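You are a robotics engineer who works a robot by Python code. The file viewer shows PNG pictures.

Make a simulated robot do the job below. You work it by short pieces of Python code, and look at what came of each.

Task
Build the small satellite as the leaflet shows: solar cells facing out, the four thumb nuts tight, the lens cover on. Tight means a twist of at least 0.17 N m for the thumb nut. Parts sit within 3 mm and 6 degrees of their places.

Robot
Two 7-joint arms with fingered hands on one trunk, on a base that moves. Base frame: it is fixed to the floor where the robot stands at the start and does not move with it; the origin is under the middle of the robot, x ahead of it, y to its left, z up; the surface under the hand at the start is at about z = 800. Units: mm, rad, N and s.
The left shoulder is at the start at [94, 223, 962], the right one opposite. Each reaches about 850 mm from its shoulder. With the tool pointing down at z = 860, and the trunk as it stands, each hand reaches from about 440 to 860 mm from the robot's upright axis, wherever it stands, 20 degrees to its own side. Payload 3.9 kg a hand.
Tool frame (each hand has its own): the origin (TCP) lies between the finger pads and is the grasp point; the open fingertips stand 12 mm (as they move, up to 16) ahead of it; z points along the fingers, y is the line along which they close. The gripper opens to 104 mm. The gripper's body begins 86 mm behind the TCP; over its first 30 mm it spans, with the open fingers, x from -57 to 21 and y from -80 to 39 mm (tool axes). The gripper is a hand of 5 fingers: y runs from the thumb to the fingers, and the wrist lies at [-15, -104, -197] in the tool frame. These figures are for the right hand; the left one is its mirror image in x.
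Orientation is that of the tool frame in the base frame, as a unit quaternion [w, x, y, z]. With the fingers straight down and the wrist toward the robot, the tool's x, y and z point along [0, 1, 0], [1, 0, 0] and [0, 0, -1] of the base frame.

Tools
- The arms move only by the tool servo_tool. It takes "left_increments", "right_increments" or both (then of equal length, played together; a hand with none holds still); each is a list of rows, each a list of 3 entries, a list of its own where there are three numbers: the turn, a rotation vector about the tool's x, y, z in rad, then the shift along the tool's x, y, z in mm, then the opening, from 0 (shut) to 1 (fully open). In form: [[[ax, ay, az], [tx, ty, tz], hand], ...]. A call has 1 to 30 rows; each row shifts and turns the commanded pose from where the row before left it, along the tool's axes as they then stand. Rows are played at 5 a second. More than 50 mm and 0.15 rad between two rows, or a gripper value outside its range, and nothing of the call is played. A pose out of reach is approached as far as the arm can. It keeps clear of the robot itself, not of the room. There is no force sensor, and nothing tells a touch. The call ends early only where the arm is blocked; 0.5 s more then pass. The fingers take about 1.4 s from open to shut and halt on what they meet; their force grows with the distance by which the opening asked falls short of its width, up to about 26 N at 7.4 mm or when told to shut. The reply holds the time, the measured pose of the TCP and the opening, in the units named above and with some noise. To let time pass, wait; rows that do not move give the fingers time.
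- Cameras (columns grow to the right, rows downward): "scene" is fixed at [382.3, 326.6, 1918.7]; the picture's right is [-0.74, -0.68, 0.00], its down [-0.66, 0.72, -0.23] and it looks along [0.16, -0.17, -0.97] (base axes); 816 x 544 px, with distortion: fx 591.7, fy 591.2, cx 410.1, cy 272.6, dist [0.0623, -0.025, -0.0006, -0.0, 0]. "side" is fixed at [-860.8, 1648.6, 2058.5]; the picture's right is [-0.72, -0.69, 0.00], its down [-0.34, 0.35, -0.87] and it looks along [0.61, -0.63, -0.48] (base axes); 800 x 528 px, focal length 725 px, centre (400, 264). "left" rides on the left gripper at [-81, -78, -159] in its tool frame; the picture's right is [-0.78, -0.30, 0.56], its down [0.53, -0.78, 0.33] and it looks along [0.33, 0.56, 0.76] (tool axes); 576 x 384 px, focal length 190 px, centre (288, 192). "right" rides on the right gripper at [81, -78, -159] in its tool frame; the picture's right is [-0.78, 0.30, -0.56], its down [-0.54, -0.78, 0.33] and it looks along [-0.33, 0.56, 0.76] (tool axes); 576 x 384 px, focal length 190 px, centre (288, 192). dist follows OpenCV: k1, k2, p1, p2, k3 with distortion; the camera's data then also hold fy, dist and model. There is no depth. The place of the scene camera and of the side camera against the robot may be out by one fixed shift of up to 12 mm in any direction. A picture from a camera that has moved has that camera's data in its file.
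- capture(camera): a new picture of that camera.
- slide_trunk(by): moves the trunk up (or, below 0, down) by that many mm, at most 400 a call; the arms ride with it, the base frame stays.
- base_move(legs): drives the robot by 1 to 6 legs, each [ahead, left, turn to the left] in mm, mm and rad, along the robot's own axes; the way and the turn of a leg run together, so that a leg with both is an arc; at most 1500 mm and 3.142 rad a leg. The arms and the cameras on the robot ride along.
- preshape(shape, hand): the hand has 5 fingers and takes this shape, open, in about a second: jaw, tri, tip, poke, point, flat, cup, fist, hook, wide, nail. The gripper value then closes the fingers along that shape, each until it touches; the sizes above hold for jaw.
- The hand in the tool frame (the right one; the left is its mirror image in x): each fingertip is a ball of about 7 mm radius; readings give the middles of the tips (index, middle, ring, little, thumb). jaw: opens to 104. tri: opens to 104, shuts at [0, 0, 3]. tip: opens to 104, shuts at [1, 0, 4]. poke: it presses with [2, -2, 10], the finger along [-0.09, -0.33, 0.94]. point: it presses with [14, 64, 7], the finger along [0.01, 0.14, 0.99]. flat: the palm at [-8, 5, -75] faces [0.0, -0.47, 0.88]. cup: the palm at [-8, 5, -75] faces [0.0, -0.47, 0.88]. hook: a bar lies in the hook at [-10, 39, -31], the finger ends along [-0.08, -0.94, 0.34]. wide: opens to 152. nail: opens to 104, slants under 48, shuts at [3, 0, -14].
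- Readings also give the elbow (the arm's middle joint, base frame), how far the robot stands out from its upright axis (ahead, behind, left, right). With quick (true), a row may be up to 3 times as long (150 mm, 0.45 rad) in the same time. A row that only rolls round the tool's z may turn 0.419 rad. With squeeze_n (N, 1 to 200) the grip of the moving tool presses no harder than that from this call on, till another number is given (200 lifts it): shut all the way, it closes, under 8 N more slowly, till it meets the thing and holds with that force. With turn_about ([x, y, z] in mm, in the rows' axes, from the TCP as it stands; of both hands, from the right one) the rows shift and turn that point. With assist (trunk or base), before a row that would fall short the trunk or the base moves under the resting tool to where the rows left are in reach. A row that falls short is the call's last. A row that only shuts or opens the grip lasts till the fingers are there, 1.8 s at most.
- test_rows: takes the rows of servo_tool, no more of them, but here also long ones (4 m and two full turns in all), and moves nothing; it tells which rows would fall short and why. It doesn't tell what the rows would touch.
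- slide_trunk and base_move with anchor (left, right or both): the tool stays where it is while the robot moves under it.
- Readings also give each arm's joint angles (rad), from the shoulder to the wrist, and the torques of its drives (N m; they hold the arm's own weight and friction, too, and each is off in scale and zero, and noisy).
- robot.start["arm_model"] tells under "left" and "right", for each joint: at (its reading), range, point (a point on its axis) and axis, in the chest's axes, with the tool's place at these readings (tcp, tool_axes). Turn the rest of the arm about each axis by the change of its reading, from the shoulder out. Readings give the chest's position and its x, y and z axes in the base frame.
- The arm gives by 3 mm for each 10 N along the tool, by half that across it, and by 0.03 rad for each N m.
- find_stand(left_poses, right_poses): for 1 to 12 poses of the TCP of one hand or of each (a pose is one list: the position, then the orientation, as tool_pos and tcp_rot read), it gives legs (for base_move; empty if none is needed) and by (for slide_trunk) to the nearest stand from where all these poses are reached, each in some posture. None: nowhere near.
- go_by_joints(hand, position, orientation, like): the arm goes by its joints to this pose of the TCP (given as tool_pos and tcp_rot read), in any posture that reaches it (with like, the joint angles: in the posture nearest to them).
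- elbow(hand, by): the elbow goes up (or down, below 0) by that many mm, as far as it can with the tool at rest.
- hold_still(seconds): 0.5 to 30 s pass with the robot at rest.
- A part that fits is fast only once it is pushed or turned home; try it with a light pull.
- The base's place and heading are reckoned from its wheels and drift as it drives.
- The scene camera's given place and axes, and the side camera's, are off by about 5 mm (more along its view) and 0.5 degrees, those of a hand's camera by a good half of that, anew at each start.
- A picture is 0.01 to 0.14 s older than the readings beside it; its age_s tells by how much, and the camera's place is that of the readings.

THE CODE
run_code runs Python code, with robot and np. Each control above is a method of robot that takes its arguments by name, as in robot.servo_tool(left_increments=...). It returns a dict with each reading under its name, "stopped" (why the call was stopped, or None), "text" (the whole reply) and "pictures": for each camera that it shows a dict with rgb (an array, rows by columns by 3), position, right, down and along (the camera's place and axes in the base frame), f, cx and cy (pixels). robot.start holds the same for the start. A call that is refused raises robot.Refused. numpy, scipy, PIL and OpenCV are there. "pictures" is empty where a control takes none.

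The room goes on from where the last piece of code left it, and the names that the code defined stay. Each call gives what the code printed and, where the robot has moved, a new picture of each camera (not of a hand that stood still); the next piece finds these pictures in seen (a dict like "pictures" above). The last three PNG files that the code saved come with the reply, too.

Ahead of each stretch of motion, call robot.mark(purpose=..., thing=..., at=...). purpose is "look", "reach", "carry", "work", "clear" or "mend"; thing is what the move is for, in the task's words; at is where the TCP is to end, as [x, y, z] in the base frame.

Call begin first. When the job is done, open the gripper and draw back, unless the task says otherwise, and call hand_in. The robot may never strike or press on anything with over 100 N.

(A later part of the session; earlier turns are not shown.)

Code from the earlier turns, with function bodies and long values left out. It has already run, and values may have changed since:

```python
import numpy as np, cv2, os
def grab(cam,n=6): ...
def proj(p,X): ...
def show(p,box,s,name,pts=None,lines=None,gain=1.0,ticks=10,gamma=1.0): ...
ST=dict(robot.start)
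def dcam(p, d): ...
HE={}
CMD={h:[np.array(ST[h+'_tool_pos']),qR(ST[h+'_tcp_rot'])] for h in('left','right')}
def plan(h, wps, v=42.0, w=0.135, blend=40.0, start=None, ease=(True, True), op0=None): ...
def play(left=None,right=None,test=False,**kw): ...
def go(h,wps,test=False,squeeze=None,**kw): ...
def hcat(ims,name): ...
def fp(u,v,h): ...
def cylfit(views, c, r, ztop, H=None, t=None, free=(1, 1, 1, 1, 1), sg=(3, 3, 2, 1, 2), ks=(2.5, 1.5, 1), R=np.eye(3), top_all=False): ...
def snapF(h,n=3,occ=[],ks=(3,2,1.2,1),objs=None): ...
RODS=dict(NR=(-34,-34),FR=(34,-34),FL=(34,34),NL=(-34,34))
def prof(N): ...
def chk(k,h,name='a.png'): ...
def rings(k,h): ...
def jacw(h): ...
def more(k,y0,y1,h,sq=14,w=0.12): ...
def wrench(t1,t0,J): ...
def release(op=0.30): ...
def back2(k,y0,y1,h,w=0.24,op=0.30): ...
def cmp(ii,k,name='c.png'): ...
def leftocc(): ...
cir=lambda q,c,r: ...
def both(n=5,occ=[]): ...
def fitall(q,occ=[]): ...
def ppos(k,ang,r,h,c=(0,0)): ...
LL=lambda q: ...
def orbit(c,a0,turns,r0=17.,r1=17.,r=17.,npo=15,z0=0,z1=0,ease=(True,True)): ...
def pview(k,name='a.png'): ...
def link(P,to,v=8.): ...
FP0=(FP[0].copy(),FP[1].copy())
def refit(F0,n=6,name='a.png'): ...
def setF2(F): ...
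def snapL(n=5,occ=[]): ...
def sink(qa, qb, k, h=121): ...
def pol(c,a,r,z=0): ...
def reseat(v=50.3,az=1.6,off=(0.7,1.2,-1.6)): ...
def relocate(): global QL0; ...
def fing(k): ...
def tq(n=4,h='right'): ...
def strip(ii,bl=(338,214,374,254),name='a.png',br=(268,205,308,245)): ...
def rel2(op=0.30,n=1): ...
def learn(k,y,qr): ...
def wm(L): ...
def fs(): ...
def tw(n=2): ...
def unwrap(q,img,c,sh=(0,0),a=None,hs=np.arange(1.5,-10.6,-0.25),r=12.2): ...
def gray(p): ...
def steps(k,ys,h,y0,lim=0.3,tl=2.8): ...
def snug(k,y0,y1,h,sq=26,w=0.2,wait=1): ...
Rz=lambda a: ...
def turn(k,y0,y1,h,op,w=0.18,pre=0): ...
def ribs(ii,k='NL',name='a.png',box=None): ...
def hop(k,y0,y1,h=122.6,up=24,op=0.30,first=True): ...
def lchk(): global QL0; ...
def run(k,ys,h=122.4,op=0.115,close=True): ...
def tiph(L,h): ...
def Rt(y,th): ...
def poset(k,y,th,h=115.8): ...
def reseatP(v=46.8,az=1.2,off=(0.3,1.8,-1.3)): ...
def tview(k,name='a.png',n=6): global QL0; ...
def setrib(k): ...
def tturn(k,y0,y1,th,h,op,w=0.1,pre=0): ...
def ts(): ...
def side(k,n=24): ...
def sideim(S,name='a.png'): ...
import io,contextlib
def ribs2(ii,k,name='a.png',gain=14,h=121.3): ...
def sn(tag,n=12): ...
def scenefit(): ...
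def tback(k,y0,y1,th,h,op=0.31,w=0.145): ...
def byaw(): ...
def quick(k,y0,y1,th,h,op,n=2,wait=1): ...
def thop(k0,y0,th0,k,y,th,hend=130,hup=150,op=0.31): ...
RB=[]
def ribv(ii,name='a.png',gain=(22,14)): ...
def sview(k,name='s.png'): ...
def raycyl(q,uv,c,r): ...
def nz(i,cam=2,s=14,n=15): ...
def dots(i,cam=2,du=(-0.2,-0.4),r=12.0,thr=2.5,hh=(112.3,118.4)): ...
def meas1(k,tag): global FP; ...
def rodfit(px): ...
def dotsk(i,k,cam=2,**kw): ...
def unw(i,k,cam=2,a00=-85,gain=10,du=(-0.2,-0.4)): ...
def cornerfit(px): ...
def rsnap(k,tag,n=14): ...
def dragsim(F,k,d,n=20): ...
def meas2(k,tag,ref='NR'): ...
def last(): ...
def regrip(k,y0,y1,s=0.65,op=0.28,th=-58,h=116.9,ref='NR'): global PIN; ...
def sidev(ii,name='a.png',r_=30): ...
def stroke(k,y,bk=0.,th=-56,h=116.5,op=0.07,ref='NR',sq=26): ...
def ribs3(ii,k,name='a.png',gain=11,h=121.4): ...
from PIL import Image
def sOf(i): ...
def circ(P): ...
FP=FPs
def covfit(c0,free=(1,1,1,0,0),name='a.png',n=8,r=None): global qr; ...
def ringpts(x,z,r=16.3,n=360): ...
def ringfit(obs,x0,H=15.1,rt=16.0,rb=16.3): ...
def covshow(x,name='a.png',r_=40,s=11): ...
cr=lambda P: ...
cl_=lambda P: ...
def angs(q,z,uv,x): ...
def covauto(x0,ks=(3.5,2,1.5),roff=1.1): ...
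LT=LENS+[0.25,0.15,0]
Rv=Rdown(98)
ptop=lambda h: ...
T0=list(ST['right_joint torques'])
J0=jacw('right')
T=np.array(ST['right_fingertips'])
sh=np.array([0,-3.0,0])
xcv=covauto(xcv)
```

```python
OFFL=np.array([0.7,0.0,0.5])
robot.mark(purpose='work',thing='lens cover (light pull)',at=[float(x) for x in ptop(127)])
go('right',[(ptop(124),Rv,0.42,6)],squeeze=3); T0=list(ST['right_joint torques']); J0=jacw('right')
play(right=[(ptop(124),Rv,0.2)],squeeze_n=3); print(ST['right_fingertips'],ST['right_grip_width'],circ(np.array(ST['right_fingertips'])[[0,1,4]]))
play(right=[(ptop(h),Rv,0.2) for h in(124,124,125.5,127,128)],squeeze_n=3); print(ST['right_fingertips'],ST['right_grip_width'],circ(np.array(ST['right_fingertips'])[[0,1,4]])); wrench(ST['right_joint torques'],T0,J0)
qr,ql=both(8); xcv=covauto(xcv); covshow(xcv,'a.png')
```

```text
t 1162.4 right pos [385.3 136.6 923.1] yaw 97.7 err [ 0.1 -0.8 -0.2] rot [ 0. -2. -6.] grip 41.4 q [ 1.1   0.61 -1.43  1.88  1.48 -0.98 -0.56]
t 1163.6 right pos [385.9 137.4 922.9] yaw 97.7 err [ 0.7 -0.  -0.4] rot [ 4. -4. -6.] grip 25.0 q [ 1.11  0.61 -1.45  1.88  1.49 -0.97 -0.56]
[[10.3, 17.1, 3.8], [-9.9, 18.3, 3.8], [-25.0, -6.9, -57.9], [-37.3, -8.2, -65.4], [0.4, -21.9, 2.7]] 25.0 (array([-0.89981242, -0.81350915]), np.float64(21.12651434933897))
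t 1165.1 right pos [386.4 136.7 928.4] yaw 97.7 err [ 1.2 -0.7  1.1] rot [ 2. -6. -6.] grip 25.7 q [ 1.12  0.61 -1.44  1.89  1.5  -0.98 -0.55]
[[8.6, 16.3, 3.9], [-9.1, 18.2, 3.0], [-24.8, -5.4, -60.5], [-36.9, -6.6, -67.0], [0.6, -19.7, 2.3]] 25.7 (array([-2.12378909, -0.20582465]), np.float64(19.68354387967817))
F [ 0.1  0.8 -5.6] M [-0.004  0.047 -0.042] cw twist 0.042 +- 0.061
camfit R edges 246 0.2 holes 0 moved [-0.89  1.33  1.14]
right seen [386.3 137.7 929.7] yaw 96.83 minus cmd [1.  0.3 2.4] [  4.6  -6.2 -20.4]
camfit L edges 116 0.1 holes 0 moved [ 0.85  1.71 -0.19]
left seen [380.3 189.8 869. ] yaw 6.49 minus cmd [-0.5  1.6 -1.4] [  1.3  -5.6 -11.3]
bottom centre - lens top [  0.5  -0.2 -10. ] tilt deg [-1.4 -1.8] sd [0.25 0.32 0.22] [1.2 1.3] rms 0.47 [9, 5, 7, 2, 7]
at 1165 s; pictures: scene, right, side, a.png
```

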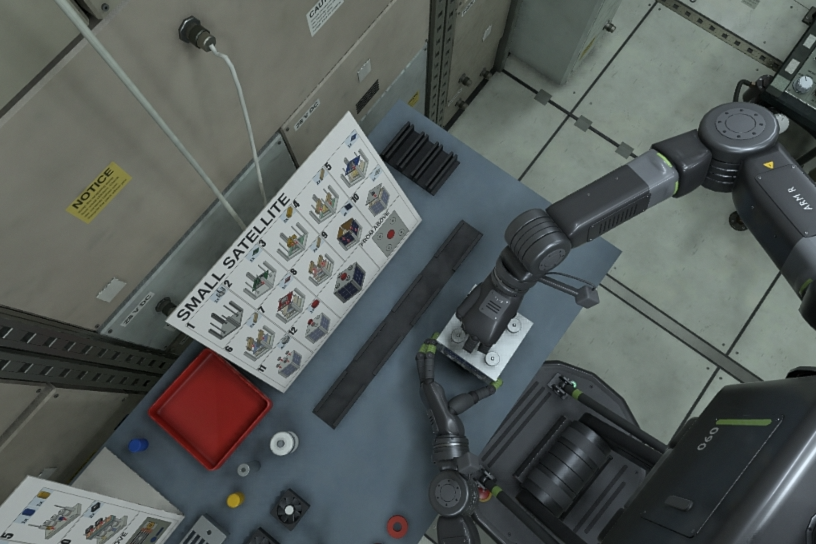

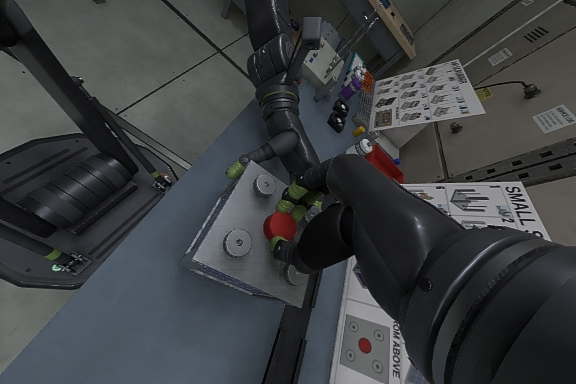

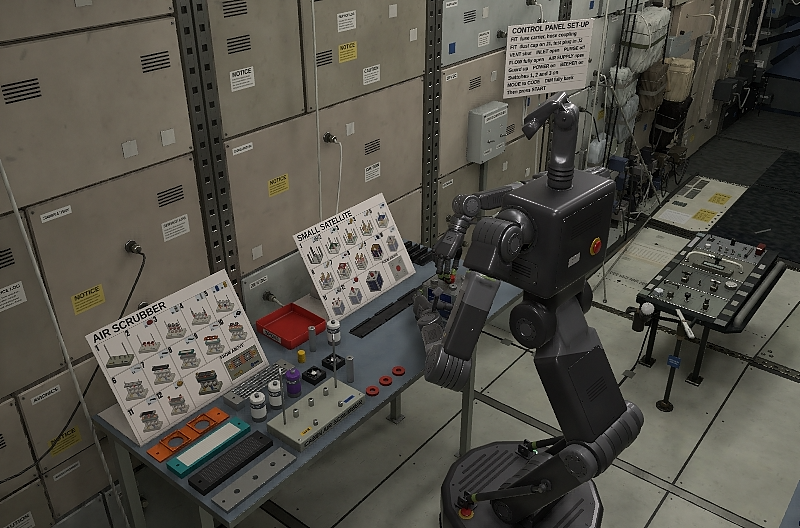

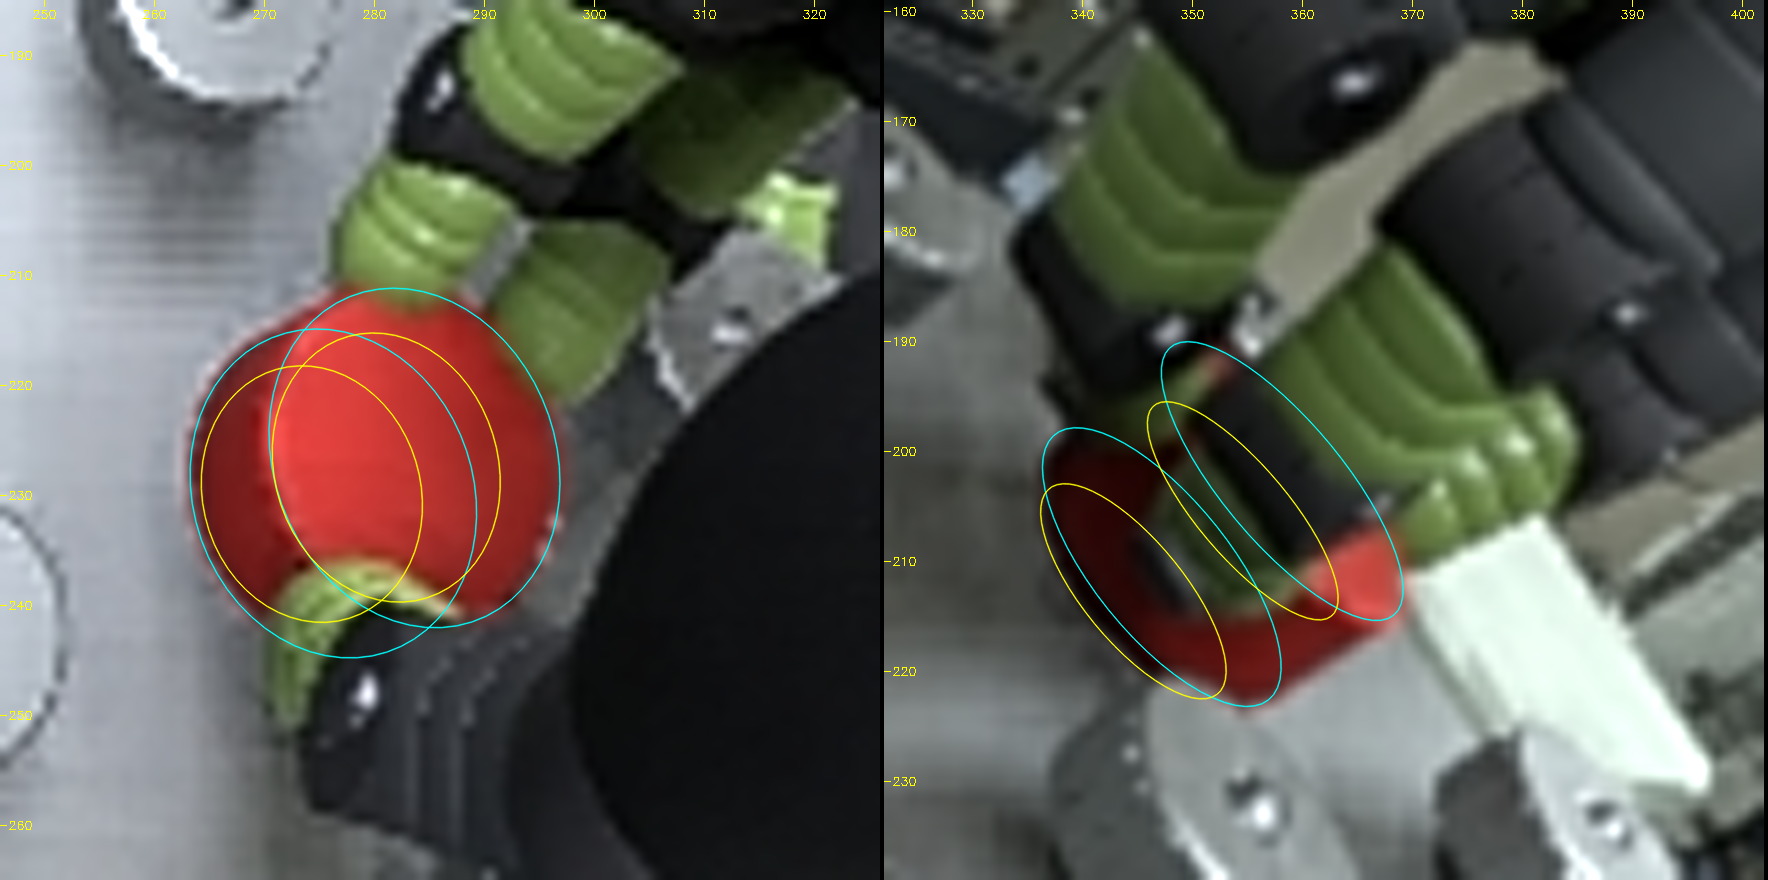

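```python
ims=[]
for i in (48,50,51,57,63):
    k,tag,q,_,F,st=RB[i]; c=F[0]+F[1]@[-0.3,-0.4,106.1]; u=proj(q,(c+[0,0,7])[None])[0]
    L=[proj(q,ringpts(np.r_[c,0,0],z,12.8,60)) for z in(0,14)]
    ims.append(np.vstack([show(q,np.r_[u-22,u+22].astype(int),8,None,gain=3.0,gamma=0.6),show(q,np.r_[u-22,u+22].astype(int),8,None,gain=3.0,gamma=0.6,lines=L)]))
hcat(ims,'a.png')
u=np.array([[243,118],[272,122]]); 
qq=grab('left',10); 
def big(q,box,s,g=1.2): return show(q,box,s,None,gain=g,ticks=0)
qq=dict(qq); qs=dcam(grab('scene',10),HE['S'])
hcat([big(qq,[150,60,290,150],8)],'b.png')
```

```text
at 1165 s; pictures: a.png, b.png
```

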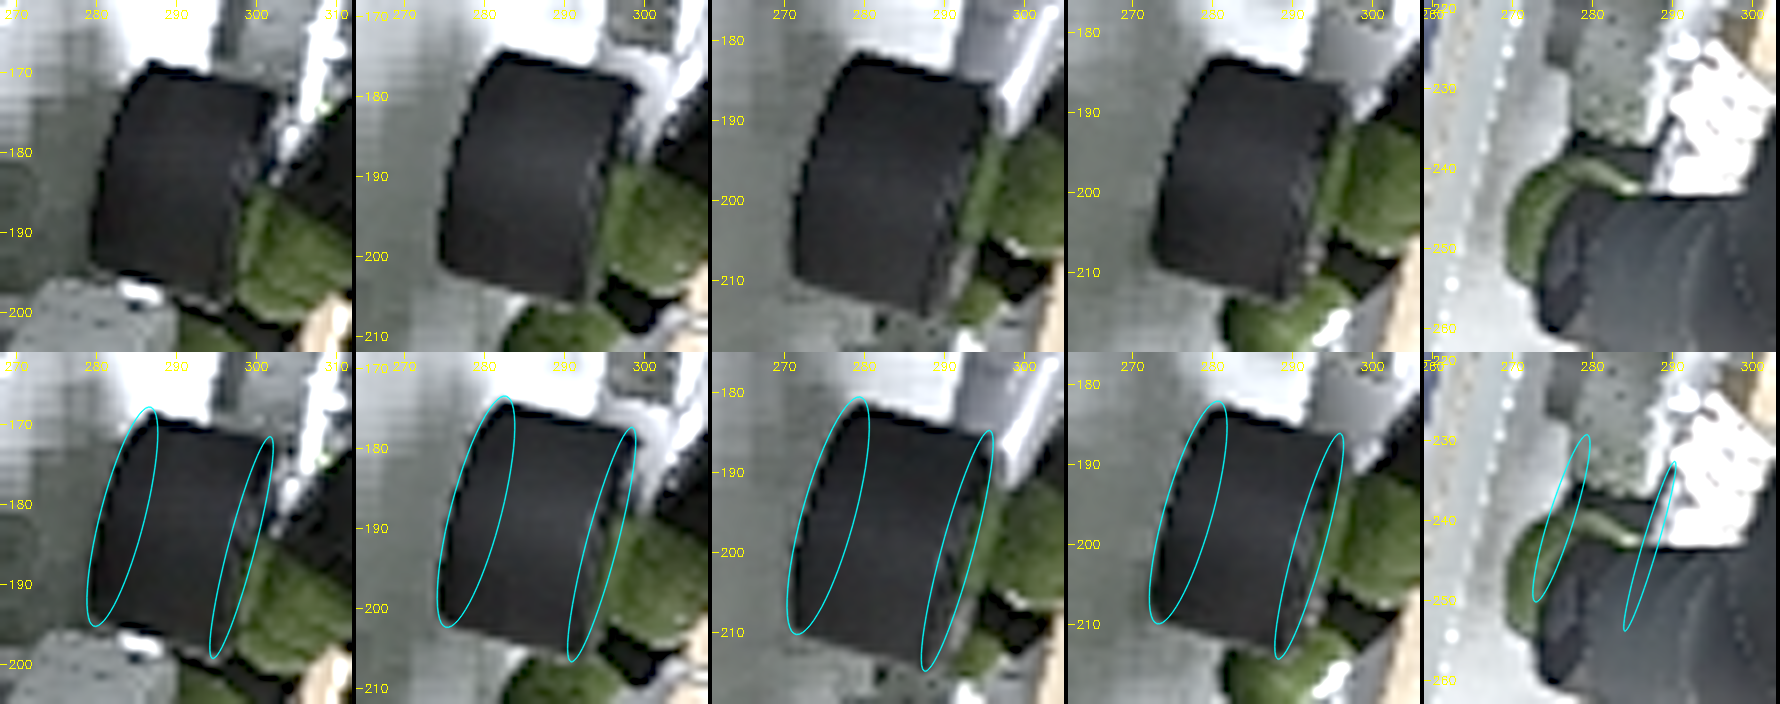

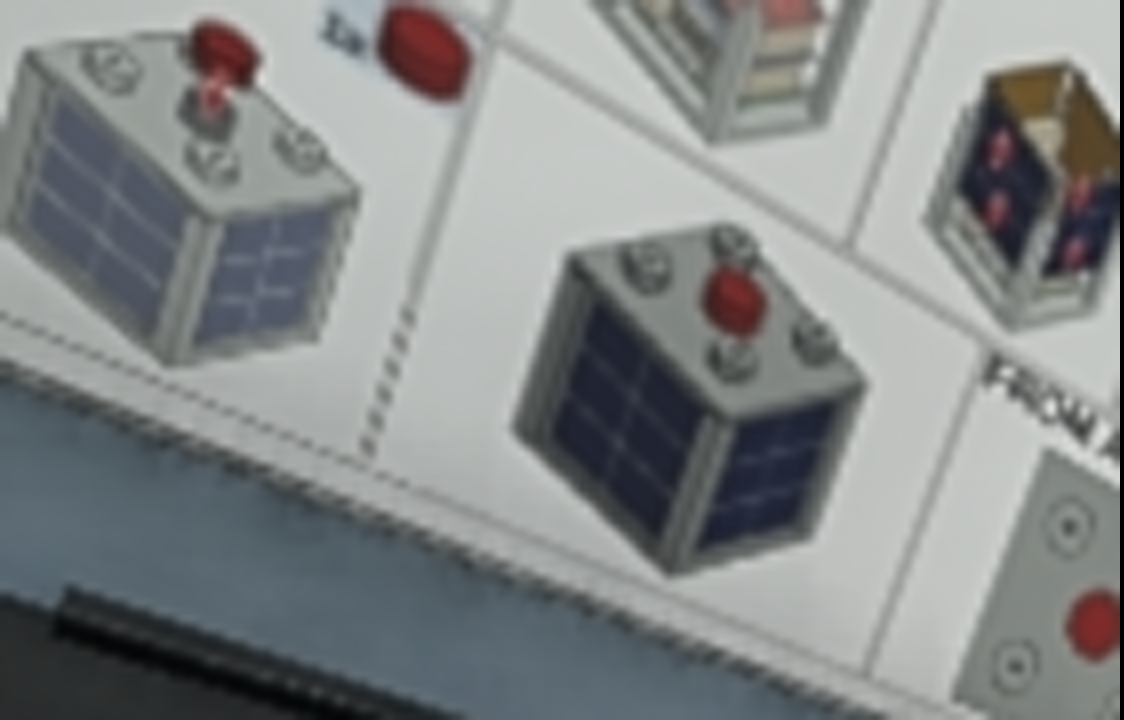

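```python
for i in range(47,68):
    with contextlib.redirect_stdout(io.StringIO()):
        a=dotsk(i,'NL',thr=5); b=dotsk(i,'NR',thr=6)
    print(i,RB[i][0],RB[i][1],'NL',[(x,y) for x,y,z in a][:10],'| NR',[(x,y) for x,y,z in b if abs(x)<32][:7])
```

```text
47 NL o136 NL [(-28, 13.8), (3, 8.4), (9, 14.6), (19, 6.9), (19, 7.2), (33, 3.2)] | NR [(-24, 15.3), (7, 9.3), (7, 9.7), (7, 9.8), (13, 15.8), (13, 16.2), (13, 16.3)]
48 FL o169 NL [(-19, 4.3), (-13, 10.3), (23, 10.4)] | NR [(-25, 8.4), (-25, 8.4), (-7, 8.2), (-7, 8.3), (22, 1.8)]
49 FL c8 NL [(-38, 3.9), (-13, 10.3)] | NR [(-25, 8.9), (-24, 9.5), (-7, 8.8), (-6, 9.3)]
50 FL 157 NL [(-39, 9.9), (-21, 10.6), (-4, 9.6), (27, 3.9), (44, 3.3)] | NR [(-28, 9.9), (-11, 8.8), (-10, 9.9), (-10, 10.0), (19, 3.3), (20, 3.6)]
51 FL 145 NL [(-30, 8.4), (-27, 10.6), (-27, 11.0), (-8, 11.8), (-4, 15.8), (17, 1.1)] | NR [(-28, 11.5), (-10, 11.0), (-10, 11.2), (-10, 11.4), (8, 10.9), (8, 11.0), (20, 5.1)]
52 FL 134 NL [(-16, 10.5), (-16, 10.7), (14, 4.3)] | NR [(-29, 10.3), (-29, 10.3), (-28, 11.0), (-10, 10.5), (-10, 10.6), (7, 10.0), (7, 10.1)]
53 FL 123 NL [(-40, 10.2), (-22, 10.6), (-21, 10.8), (14, 10.6), (26, 4.3), (26, 4.4)] | NR [(-28, 7.6), (-28, 8.0), (-10, 7.9), (-10, 7.9), (1, 1.3), (19, 1.2), (20, 1.4)]
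54 FL 113 NL [(-29, 10.3), (1, 3.8), (8, 10.4), (8, 10.5), (19, 3.6), (19, 3.7)] | NR [(-28, 6.3), (-28, 6.4), (1, 17.7), (1, 17.8), (19, 17.8), (19, 17.9), (19, 17.9)]
55 FL 102 NL [(-33, 9.7), (15, 3.4), (15, 3.6), (21, 9.9), (22, 10.2), (32, 2.6), (33, 3.0), (33, 3.3)] | NR [(-26, 5.6), (-25, 6.1), (-25, 6.3), (-7, 6.1), (4, 17.7), (21, 17.0), (22, 17.2)]
56 FL o162 NL [(-26, 9.7), (-26, 9.7), (40, 3.8)] | NR [(-19, 7.6), (-18, 8.7), (-18, 9.0), (12, 2.3), (30, 2.9)]
57 FL 153 NL [(-33, 10.5), (-16, 9.0), (32, 2.9)] | NR [(-20, 9.1), (-20, 9.4), (-2, 9.1), (10, 2.8), (10, 3.0), (28, 3.2)]
58 NR hover NL [(-22, 14.3), (-15, 3.8)] | NR [(-28, 8.8), (-9, 9.6)]
59 NR o166 NL [(-44, 11.5), (-27, 10.7), (-7, 13.2)] | NR [(-31, 7.2), (-30, 8.1), (18, 1.8)]
60 NR c8 NL [(-9, 11.0), (15, 16.7), (45, 10.4)] | NR [(-30, 8.5), (-12, 8.2), (18, 2.5)]
61 NR 155 NL [(-16, 14.2), (32, 8.0)] | NR [(-21, 6.7)]
62 NR 144 NL [(36, 4.7)] | NR [(23, 5.7)]
63 NR o144 NL [(-1, 4.0), (34, 3.0)] | NR [(-25, 11.2), (-24, 12.1), (-6, 12.0), (6, 5.5), (24, 6.1)]
64 NR o146 NL [(26, 13.6)] | NR [(-24, 12.5), (5, 6.1)]
65 NR c8 NL [(25, 12.0), (26, 13.2)] | NR []
66 NR 135 NL [] | NR []
67 NR 124 NL [] | NR []
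at 1165 s; pictures: none, as the robot has not moved
```

```python
pr,Rr=CMD['right']; pl,Rl=CMD['left']; vdir=FP[1][:,1]
pe=np.array([385,-20,1000.]); ple=pl+75*vdir+[0,0,70]
PR=[(pr,Rr,0.32),(pr+[0,0,2],Rr,0.42)]+plan('right',[(pr+[0,0,45],Rr,0.5,16),(pe,Rr,0.8,32)],start=(pr+[0,0,2],Rr),op0=0.42,blend=20,ease=(False,True))
PL=[(pl,Rl,0.85),(pl,Rl,0.92),(pl,Rl,0.94)]+plan('left',[(pl+40*vdir+[0,0,6],Rl,0.94,11),(ple,Rl,0.94,22)],op0=0.94,blend=14)
print(len(PR),len(PL)); x=play(left=PL,right=PR,test=True)
if 'every row is in reach' in x:
    robot.mark(purpose='clear',thing='satellite',at=[float(v) for v in pe])
    play(left=PL,right=PR,squeeze_n=26)
    F,a=byaw()
```

```text
11 12
12 rows; every row is in reach
left fingertips at the last pose, as now bent (base frame): [[437.0, 269.0, 945.0], [436.0, 272.0, 928.0], [435.0, 278.0, 912.0], [428.0, 300.0, 902.0], [306.0, 255.0, 939.0]]
right fingertips at the last pose, as now bent (base frame): [[374.0, -6.0, 994.0], [391.0, -3.0, 995.0], [410.0, -24.0, 1059.0], [422.0, -24.0, 1065.0], [388.0, -41.0, 996.0]]
t 1169.5 left pos [374.8 261.6 938.1] yaw 7.2 err [ 2.  -1.2 -2.3] rot [ 3. -0.  0.] grip 144.2 q [-0.22  0.93 -0.52  2.09  2.38 -0.04 -0.36]
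t 1169.5 right pos [ 384.   -21.3 1000.4] yaw 97.7 err [-1.  -1.3  0.4] rot [ 2. -4. -6.] grip 84.8 q [ 1.17  1.06 -1.28  2.02  1.85 -1.15 -0.88]
   body [387.1 137.3] 7.07
at 1169 s; pictures: scene, right, left, side
```

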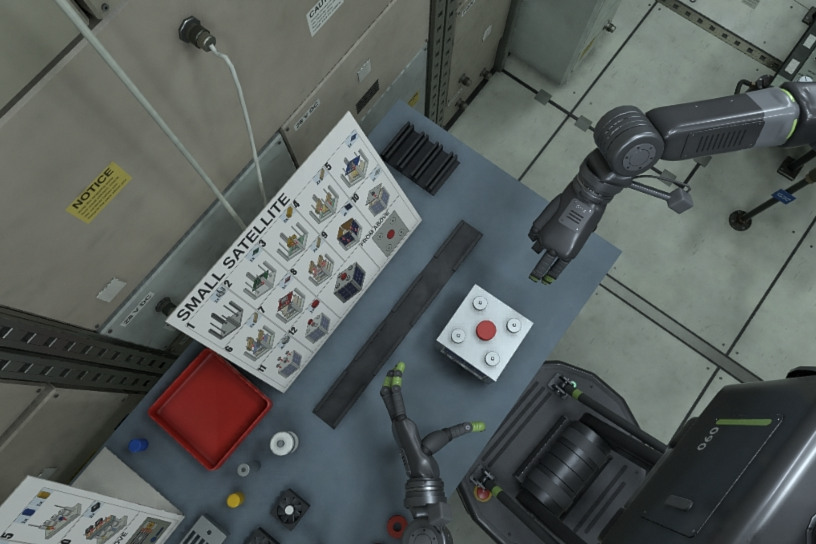

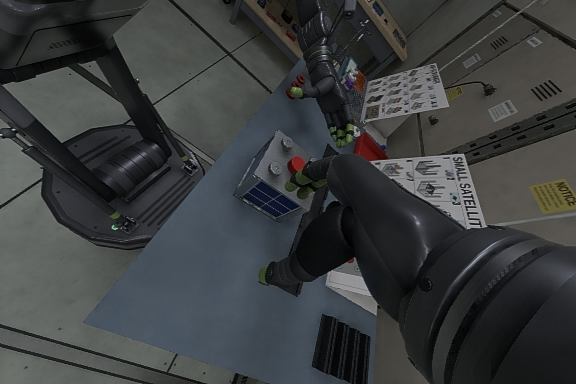

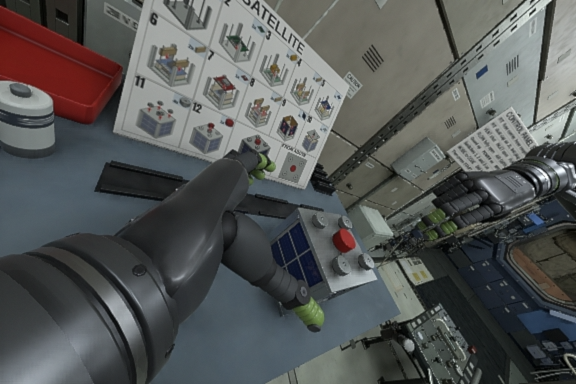

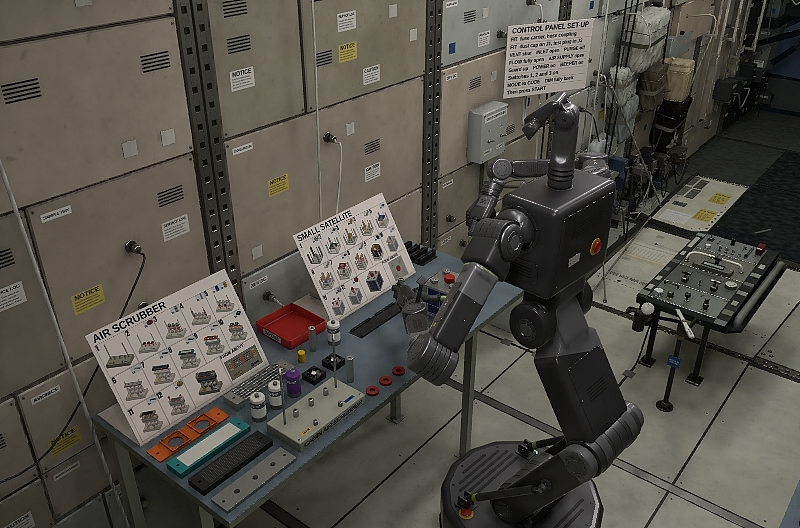

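```python
F,a=byaw(); setF2((F[0]+[0.08,0.2,0],F[1])); LENS=fp(-0.3,-0.4,120); print('from start',(FP[0]-FP0[0]).round(1))
qs=dcam(grab('scene',10),HE['S']); ql=snapF('left',10,ks=(4,3,2,1.2,1)); qr=snapF('right',10,ks=(4,3,2,1.2,1))
xc,ff=cylfit([(qs,[]),(ql,[])],LENS,16.4,LENS[2]+5,H=15,t=None,free=(1,1,1,1,1),ks=(2.5,1.5,1),top_all=True); print('cover top in body',((xc[:3]-FP[0])@FP[1]).round(1))
for k in RODS:
    x,ff=cylfit([(qs,[]),(ql,[])],fp(RODS[k][0]-0.5,RODS[k][1]-0.4,121.4),12,FP[0][2]+121.4,H=10,t=None,free=(1,1,1,0,0),ks=(1.5,1)); print(k,((x[:3]-FP[0])@FP[1]).round(1))
ims=[]
for q,g,r_,s in((ql,1.6,60,7),(qs,1.0,60,7)):
    u=proj(q,fp(0,0,100)[None])[0]; ims.append(show(q,np.r_[u-r_,u+r_].astype(int),s,None,gain=g,ticks=0))
hcat(ims,'a.png')
s0=robot.start['pictures']['scene']['rgb']; s1=robot.capture(camera='scene')['pictures']['scene']['rgb']
d0=robot.start['pictures']['side']['rgb']; d1=robot.capture(camera='side')['pictures']['side']['rgb']
Image.fromarray(np.vstack([np.hstack([s0,s1]),np.pad(np.hstack([d0,d1]),((0,0),(0,32),(0,0)))])).save('b.png')
```

```text
   body [387.1 137.3] 7.07
from start [ 1. -8.  0.]
camfit L edges 206 0.1 holes 0 moved [ 1.08  1.49 -0.17]
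left seen [374.4 263.8 938.7] yaw 7.16 minus cmd [ 1.6  1.  -1.7] [2.4 0.4 0.3]
camfit R edges 249 0.14 holes 0 moved [-0.2   0.93  1.81]
right seen [ 385.1  -19.9 1001. ] yaw 97.52 minus cmd [0.1 0.1 1. ] [ 0.6 -3.9 -8.3]
cyl [386.88 136.95 924.65  16.27  16.17] sd [0.12 0.14 0.17 0.09 0.29] [46, 46]
cover top in body [ -0.3  -0.5 124.8]
cyl [357.15  99.26 921.16  12.    10.  ] sd [0.16 0.24 0.21] [32, 32]
NR [-34.5 -34.2 121.3]
cyl [424.83 107.52 920.83  12.    10.  ] sd [0.23 0.28 0.23] [32, 29]
FR [ 33.7 -34.3 121. ]
cyl [416.64 173.87 919.81  12.    10.  ] sd [0.14 0.21 0.26] [32, 30]
FL [ 33.8  32.5 120. ]
cyl [348.73 166.49 920.66  12.    10.  ] sd [0.17 0.23 0.26] [32, 31]
NL [-34.5  33.5 120.8]
at 1169 s; pictures: a.png, b.png
```

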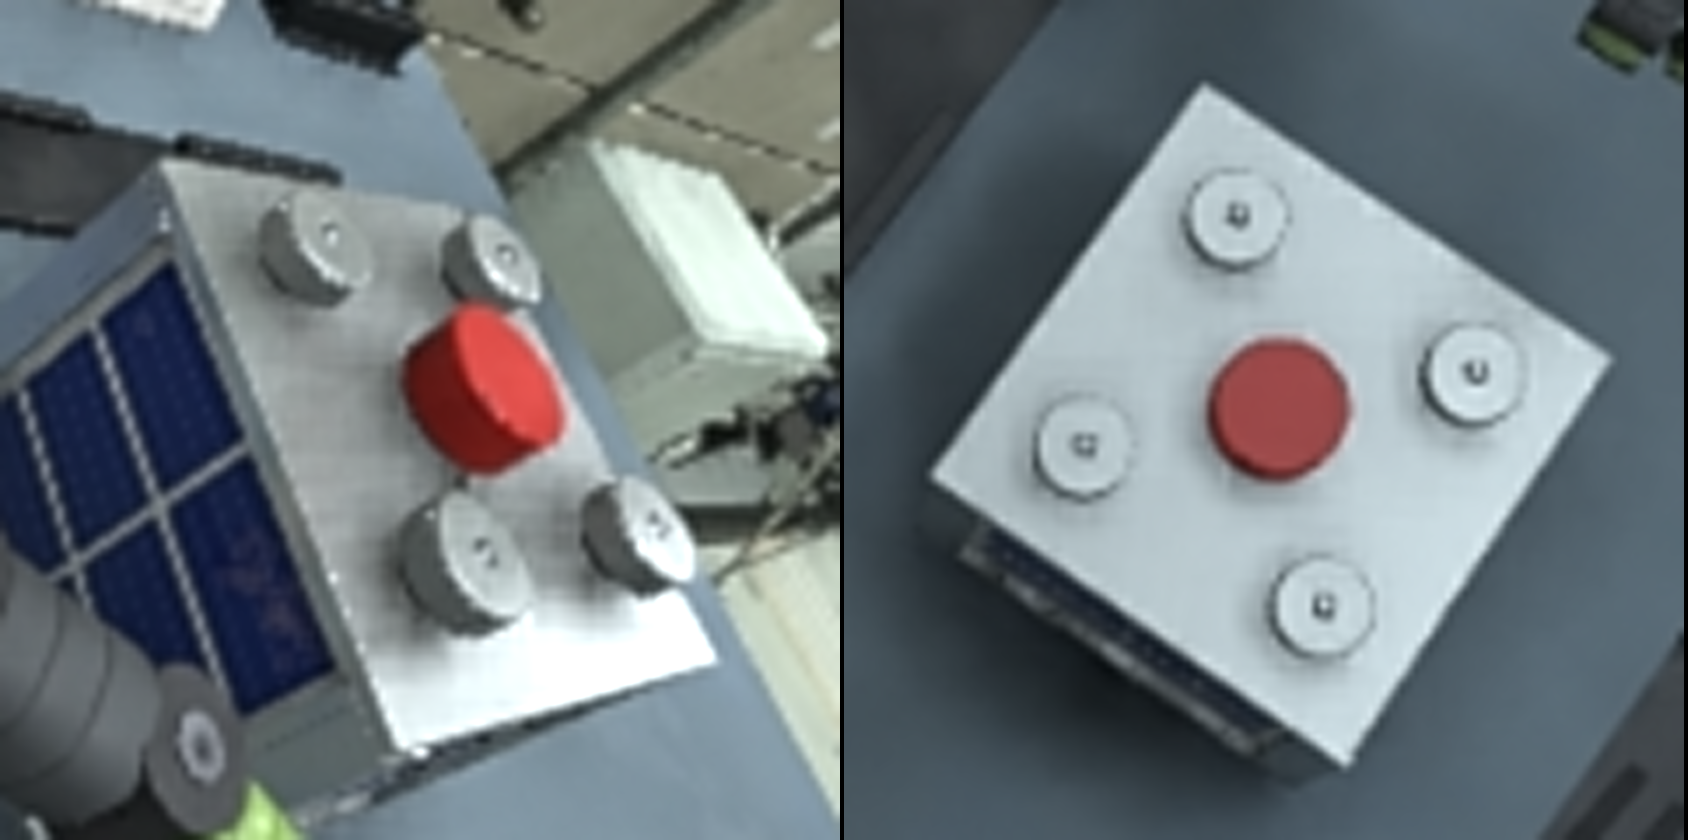

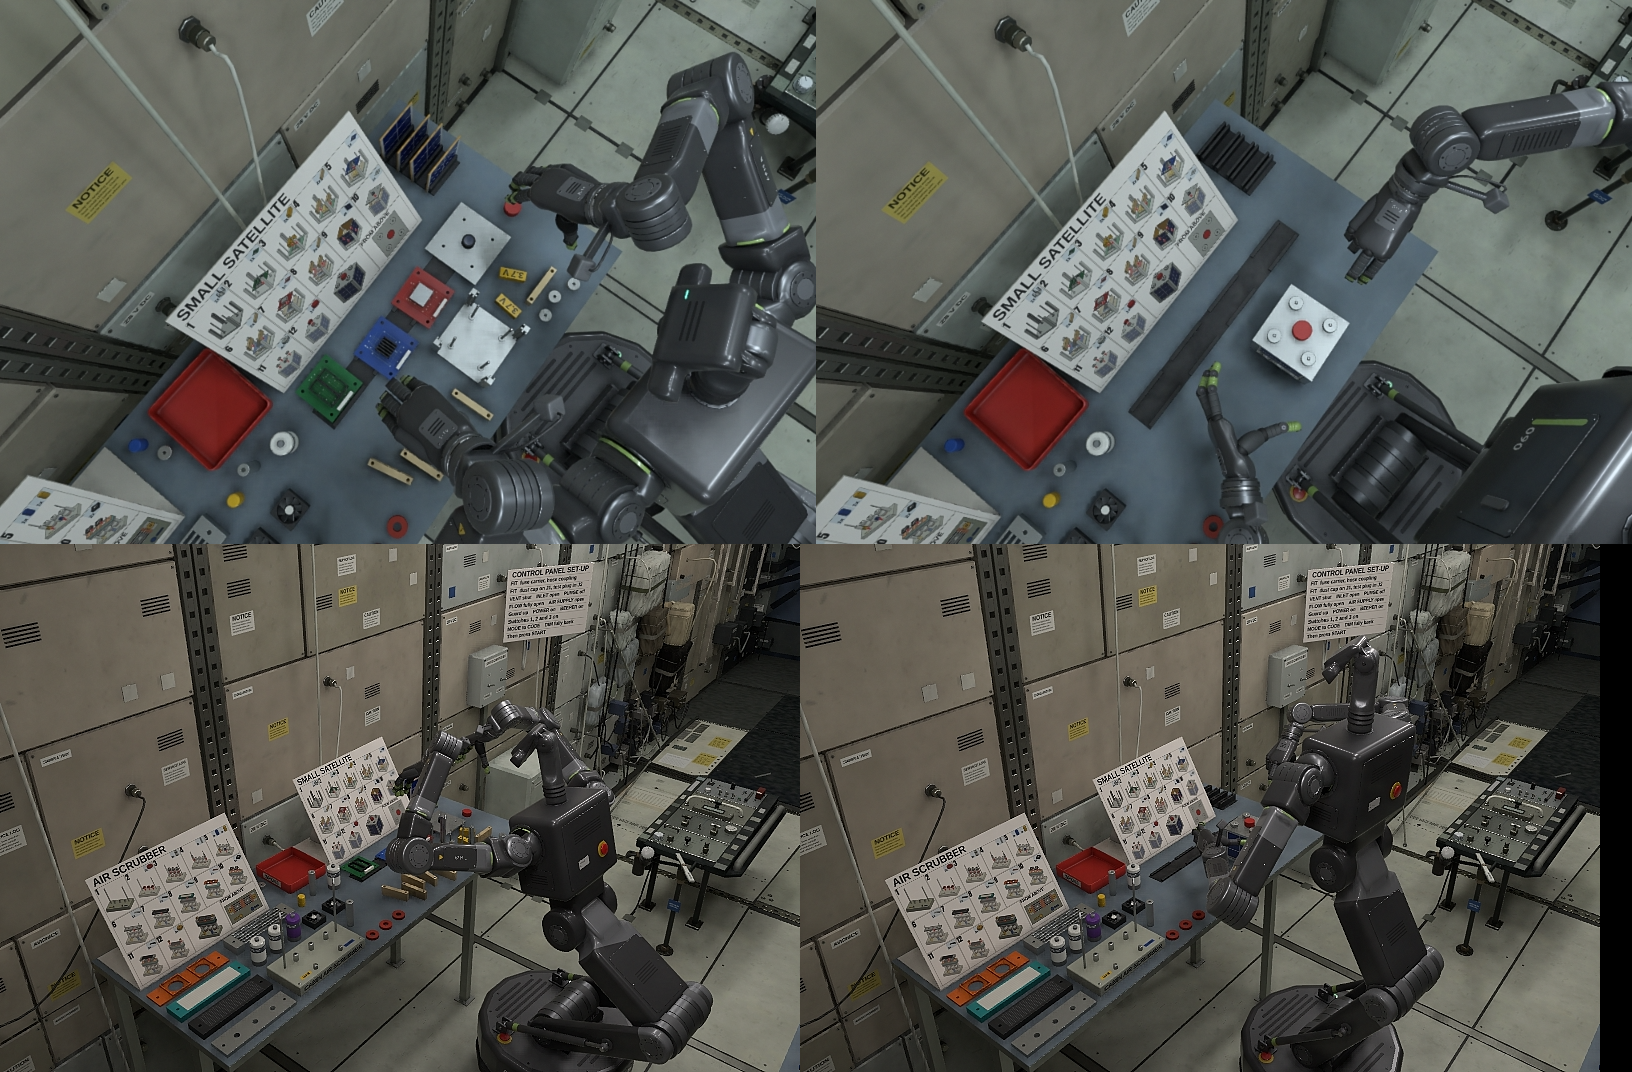

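Request:
hand_in()

```text
Handed in.
```

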